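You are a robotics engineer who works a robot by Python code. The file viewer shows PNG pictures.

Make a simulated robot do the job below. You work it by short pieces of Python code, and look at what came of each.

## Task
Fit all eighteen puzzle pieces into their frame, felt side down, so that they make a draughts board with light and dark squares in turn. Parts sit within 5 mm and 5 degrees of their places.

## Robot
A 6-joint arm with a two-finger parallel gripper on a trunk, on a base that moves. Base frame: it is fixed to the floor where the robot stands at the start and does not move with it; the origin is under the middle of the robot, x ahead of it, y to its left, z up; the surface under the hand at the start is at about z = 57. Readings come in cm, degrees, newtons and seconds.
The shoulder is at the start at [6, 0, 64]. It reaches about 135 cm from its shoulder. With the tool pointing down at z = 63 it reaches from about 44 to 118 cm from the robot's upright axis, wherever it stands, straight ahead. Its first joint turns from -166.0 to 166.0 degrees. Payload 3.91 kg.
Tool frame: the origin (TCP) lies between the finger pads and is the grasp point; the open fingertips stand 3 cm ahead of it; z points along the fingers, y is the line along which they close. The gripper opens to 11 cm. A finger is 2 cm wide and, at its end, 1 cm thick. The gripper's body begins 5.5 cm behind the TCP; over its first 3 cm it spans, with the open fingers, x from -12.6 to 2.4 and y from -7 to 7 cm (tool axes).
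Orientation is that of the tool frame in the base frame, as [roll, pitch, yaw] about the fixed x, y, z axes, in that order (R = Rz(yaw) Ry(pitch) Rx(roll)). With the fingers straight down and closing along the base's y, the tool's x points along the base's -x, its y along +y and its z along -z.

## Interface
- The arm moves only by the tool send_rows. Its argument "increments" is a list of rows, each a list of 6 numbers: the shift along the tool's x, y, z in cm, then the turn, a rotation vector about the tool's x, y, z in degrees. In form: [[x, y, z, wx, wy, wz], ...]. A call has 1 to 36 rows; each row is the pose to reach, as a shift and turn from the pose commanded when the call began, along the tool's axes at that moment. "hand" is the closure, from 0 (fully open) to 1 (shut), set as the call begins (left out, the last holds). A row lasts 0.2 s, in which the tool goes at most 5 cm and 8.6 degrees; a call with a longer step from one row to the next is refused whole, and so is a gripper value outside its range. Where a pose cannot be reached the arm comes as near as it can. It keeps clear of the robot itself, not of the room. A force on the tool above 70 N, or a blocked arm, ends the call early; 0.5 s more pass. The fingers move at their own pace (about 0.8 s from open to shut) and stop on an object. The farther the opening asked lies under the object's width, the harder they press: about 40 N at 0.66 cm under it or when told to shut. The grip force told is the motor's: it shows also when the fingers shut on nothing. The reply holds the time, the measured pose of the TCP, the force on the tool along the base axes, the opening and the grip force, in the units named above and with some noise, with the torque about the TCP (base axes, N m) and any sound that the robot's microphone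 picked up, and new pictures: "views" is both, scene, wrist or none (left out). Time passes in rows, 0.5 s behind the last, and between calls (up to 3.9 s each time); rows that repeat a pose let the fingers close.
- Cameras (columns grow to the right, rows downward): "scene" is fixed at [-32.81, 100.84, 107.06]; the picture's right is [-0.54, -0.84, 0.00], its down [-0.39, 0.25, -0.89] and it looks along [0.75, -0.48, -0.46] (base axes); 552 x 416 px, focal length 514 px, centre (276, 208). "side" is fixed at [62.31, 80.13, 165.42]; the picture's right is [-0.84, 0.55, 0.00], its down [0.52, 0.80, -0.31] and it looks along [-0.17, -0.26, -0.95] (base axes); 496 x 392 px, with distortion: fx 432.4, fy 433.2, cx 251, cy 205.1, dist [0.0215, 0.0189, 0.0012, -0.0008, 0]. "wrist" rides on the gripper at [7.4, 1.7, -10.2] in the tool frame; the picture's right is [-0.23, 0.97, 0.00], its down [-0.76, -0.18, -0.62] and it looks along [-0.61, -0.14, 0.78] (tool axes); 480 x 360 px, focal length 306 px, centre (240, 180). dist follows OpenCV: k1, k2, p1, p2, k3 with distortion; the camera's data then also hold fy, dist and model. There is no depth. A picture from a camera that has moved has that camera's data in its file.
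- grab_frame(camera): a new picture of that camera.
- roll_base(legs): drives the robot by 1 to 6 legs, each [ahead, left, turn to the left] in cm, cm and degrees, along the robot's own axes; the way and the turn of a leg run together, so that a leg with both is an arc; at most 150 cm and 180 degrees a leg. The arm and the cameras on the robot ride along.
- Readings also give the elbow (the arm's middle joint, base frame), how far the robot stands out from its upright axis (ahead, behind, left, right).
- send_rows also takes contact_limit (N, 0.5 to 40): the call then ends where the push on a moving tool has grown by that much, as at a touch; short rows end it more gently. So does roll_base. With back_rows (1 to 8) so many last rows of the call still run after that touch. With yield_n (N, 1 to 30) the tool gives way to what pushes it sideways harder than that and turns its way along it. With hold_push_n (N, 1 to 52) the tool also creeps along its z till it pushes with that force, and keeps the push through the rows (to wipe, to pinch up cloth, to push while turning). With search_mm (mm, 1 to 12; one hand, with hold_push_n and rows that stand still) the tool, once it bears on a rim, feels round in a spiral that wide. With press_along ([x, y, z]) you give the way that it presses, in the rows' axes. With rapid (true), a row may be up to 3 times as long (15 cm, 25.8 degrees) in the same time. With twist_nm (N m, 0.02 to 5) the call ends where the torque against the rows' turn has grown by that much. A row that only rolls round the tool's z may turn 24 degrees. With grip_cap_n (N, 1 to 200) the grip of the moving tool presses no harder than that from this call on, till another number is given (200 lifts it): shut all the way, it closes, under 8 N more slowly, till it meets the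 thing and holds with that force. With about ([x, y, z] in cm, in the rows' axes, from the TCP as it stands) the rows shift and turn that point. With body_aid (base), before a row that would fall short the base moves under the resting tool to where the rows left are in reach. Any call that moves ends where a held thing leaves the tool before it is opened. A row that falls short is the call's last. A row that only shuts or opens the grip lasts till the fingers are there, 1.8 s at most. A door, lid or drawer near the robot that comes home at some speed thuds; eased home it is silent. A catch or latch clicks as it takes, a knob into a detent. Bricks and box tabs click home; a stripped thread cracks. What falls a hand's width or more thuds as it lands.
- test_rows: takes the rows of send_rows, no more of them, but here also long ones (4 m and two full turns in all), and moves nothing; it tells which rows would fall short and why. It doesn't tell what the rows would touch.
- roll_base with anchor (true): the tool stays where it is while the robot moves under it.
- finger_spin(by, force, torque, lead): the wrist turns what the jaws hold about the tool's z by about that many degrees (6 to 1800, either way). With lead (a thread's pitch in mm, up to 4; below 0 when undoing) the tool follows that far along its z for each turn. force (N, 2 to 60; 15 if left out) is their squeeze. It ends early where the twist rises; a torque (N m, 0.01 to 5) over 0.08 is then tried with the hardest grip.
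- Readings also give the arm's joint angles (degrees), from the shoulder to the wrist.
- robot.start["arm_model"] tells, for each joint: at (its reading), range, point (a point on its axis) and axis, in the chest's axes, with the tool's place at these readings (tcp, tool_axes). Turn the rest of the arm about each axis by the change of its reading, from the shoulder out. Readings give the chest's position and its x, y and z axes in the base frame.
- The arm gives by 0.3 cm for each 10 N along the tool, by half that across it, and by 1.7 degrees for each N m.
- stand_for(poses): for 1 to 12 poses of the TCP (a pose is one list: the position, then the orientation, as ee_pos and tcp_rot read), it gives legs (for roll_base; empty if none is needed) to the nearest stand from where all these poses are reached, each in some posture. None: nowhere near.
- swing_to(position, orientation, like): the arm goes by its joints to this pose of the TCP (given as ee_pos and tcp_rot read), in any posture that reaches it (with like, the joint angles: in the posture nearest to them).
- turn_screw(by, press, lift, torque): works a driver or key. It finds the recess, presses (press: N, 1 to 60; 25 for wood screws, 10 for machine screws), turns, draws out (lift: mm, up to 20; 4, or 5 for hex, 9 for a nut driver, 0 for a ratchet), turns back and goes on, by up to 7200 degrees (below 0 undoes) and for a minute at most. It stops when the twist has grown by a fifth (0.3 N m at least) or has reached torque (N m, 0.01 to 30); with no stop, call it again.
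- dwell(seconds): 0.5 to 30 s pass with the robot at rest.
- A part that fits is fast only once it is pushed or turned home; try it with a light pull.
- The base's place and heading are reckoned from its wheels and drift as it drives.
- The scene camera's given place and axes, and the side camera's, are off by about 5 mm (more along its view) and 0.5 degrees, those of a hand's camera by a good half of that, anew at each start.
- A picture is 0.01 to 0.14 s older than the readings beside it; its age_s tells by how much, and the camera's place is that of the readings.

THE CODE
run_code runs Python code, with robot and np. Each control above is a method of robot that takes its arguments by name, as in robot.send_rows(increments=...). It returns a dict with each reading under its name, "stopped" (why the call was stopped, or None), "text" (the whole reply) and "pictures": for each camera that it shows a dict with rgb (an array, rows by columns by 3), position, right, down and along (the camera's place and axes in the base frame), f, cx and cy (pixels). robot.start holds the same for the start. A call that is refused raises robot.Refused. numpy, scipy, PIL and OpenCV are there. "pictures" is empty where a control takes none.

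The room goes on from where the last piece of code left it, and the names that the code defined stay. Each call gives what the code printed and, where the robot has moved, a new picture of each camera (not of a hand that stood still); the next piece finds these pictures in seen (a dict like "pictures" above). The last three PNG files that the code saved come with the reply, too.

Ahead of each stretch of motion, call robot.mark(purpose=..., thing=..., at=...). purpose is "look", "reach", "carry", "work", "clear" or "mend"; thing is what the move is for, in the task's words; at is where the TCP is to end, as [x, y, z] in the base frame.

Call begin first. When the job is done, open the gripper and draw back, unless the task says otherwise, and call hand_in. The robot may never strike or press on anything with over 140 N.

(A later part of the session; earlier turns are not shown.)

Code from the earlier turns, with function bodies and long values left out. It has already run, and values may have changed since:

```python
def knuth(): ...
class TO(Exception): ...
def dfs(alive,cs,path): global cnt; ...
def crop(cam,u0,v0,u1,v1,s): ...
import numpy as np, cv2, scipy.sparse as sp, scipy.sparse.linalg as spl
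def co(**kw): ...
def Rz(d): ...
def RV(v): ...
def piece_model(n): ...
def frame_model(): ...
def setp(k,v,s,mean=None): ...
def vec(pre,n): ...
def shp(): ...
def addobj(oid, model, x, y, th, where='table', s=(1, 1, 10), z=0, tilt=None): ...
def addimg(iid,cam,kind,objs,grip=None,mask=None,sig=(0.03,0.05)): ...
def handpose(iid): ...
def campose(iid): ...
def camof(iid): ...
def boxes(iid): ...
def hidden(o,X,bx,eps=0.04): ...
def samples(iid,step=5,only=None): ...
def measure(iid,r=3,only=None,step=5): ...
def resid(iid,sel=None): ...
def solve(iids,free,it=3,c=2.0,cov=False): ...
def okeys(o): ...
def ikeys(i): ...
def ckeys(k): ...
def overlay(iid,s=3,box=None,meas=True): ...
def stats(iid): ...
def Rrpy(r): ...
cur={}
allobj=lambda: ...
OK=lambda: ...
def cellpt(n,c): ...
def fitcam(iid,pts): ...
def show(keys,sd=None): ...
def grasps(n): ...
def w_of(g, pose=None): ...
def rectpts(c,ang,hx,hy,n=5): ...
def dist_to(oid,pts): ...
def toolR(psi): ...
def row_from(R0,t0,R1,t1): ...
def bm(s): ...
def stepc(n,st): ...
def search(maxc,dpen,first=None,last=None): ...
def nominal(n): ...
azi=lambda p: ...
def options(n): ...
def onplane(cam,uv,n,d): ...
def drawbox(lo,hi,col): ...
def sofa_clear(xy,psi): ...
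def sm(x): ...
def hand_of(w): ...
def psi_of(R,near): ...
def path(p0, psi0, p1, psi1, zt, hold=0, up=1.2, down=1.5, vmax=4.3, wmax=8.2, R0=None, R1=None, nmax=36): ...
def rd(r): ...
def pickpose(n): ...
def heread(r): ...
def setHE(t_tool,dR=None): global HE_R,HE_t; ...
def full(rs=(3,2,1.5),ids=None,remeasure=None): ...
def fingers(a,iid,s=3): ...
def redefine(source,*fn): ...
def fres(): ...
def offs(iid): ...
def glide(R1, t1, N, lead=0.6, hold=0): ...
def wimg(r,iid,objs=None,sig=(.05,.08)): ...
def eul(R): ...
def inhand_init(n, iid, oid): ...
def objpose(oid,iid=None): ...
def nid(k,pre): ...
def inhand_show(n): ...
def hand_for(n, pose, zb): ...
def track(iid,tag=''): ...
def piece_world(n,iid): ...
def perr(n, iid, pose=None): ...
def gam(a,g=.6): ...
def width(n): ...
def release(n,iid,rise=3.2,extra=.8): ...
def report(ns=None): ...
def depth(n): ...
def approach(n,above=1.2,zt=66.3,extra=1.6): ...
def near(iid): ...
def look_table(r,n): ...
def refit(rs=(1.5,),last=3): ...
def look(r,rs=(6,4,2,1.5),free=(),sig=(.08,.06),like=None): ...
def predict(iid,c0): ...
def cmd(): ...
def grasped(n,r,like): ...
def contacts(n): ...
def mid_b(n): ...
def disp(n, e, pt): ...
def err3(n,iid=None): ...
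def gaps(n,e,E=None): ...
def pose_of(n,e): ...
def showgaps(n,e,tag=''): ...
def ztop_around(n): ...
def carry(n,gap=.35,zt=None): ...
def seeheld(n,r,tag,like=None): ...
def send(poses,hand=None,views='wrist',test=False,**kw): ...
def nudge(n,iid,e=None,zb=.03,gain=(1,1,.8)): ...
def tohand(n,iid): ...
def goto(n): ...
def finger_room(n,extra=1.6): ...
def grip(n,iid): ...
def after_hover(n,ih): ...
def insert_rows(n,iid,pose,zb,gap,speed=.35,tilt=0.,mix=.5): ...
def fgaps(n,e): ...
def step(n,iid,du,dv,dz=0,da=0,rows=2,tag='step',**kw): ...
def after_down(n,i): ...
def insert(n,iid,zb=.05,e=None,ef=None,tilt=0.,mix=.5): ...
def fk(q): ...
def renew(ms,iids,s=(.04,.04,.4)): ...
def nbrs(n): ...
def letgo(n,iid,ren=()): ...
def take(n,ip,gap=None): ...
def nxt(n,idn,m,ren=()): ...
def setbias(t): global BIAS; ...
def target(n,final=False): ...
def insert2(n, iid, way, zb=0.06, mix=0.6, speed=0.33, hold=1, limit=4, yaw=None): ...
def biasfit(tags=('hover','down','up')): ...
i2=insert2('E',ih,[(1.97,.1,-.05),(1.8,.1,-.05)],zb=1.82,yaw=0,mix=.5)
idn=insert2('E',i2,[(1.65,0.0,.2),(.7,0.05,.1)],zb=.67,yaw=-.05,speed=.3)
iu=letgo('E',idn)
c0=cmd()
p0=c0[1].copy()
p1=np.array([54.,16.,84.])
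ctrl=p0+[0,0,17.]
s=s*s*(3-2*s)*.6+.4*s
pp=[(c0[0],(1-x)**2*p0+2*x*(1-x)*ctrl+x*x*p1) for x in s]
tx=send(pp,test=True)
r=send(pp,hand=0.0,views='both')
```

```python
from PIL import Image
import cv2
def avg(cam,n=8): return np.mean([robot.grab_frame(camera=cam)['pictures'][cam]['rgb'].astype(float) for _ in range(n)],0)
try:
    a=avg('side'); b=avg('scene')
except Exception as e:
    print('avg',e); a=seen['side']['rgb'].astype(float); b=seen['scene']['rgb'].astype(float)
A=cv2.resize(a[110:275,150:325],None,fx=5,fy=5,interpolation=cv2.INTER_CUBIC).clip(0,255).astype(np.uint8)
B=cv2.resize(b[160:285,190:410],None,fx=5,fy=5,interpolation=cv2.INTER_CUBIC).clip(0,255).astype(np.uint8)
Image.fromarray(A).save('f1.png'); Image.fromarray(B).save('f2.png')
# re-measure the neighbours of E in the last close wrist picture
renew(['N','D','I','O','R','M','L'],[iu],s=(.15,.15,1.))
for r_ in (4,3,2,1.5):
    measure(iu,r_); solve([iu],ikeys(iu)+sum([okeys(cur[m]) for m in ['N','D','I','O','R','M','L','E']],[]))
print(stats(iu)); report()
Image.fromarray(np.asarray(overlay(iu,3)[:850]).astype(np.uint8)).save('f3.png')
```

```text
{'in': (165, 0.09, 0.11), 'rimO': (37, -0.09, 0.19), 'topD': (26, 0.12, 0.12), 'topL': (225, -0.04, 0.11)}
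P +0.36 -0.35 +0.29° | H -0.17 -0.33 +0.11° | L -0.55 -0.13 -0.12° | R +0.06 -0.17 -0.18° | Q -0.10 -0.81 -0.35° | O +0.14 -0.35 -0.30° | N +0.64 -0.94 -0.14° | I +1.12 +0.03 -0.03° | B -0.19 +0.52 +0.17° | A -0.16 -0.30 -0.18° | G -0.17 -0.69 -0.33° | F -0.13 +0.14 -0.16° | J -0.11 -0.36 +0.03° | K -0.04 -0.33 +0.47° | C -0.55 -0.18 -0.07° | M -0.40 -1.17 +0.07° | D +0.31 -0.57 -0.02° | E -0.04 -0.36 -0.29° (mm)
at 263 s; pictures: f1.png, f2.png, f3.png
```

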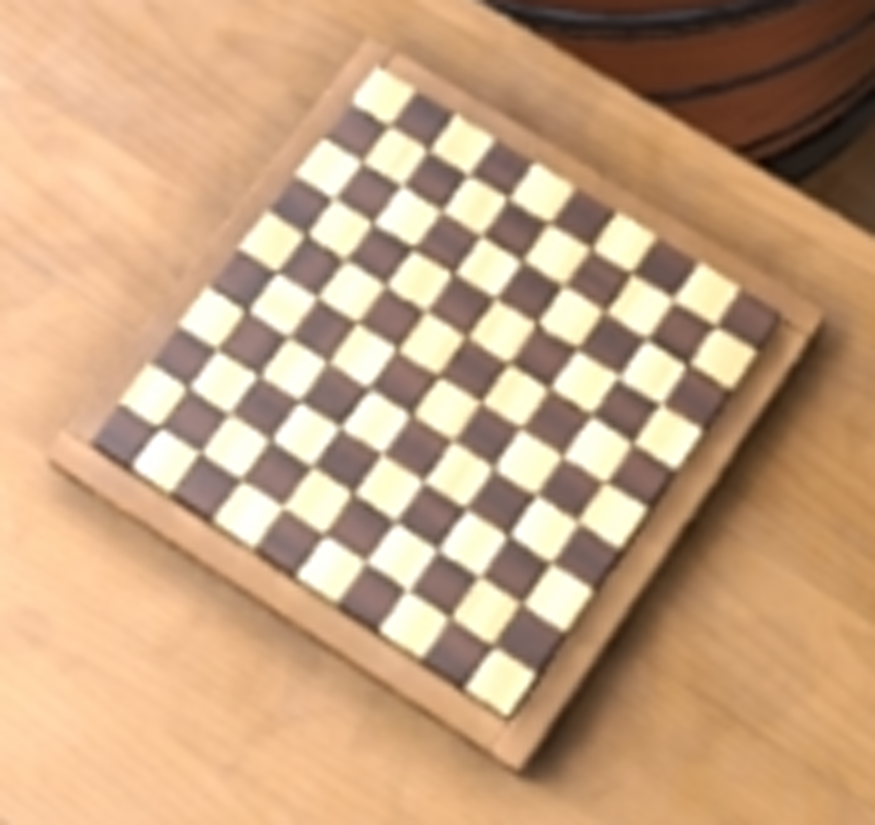

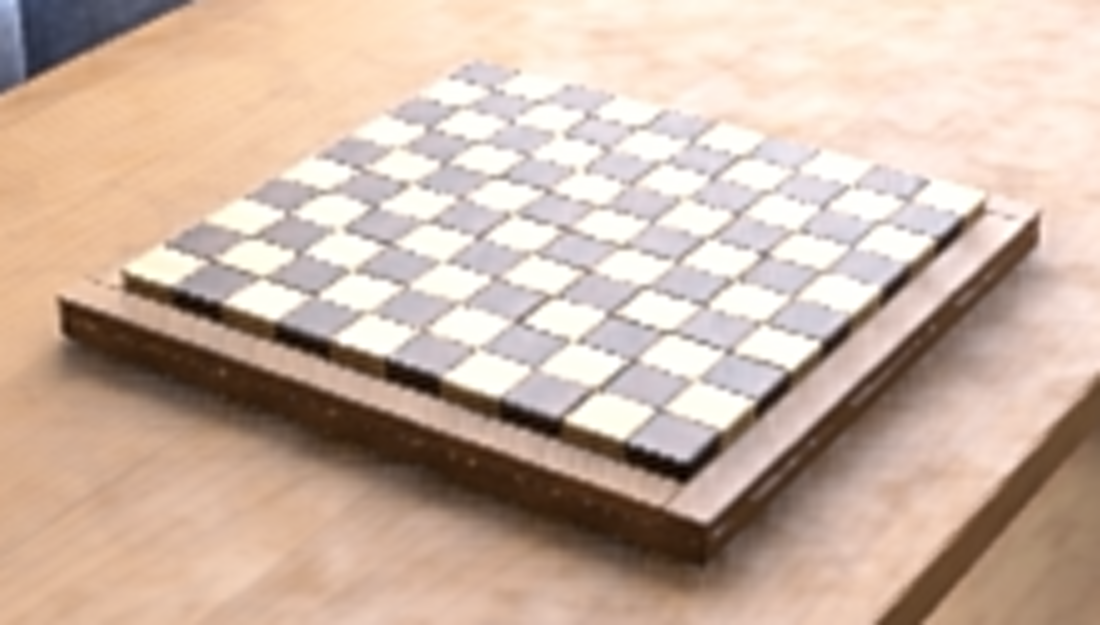

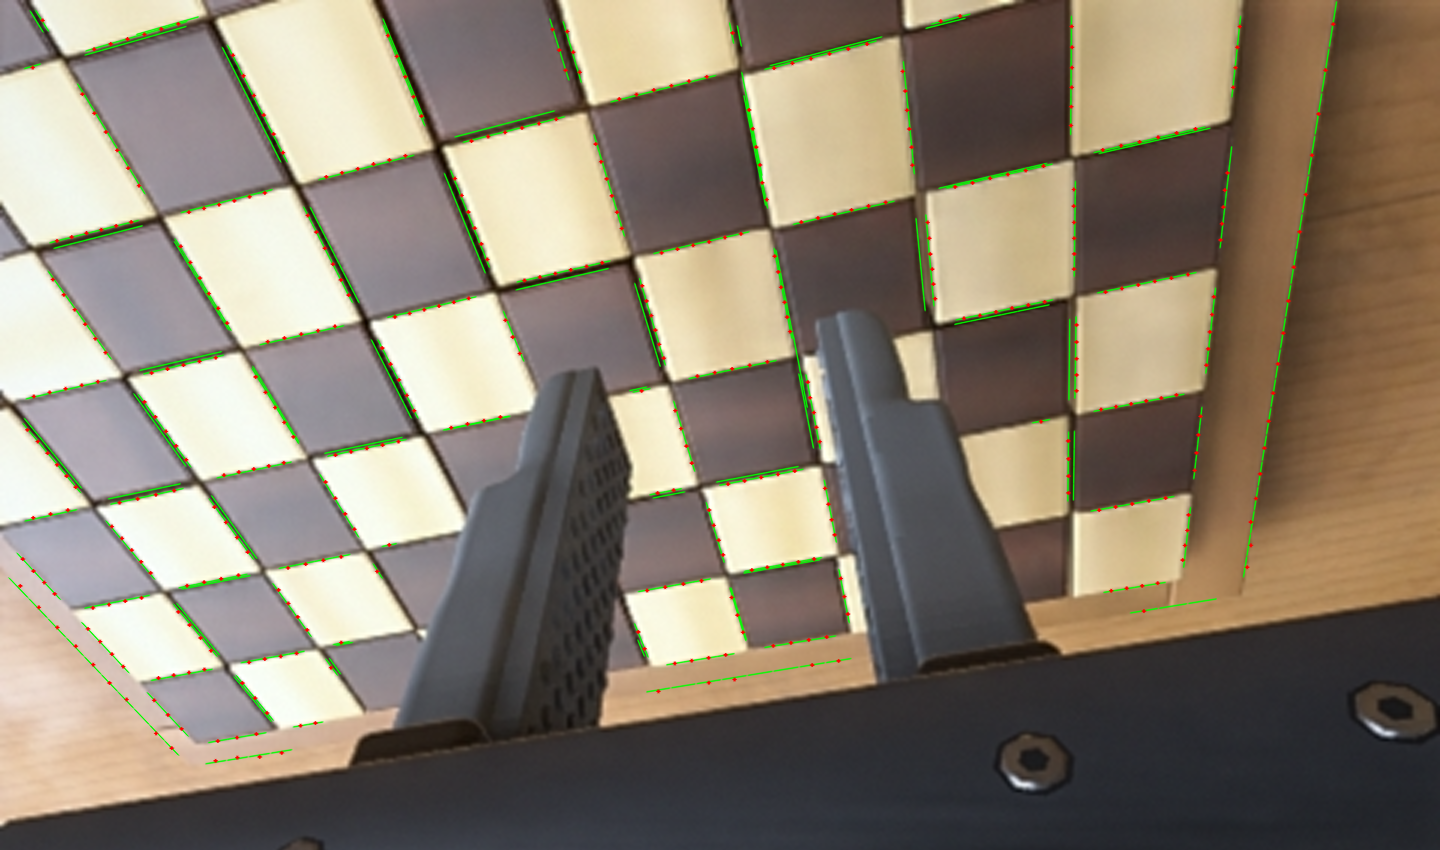

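Request:
hand_in()

```text
Handed in.
```

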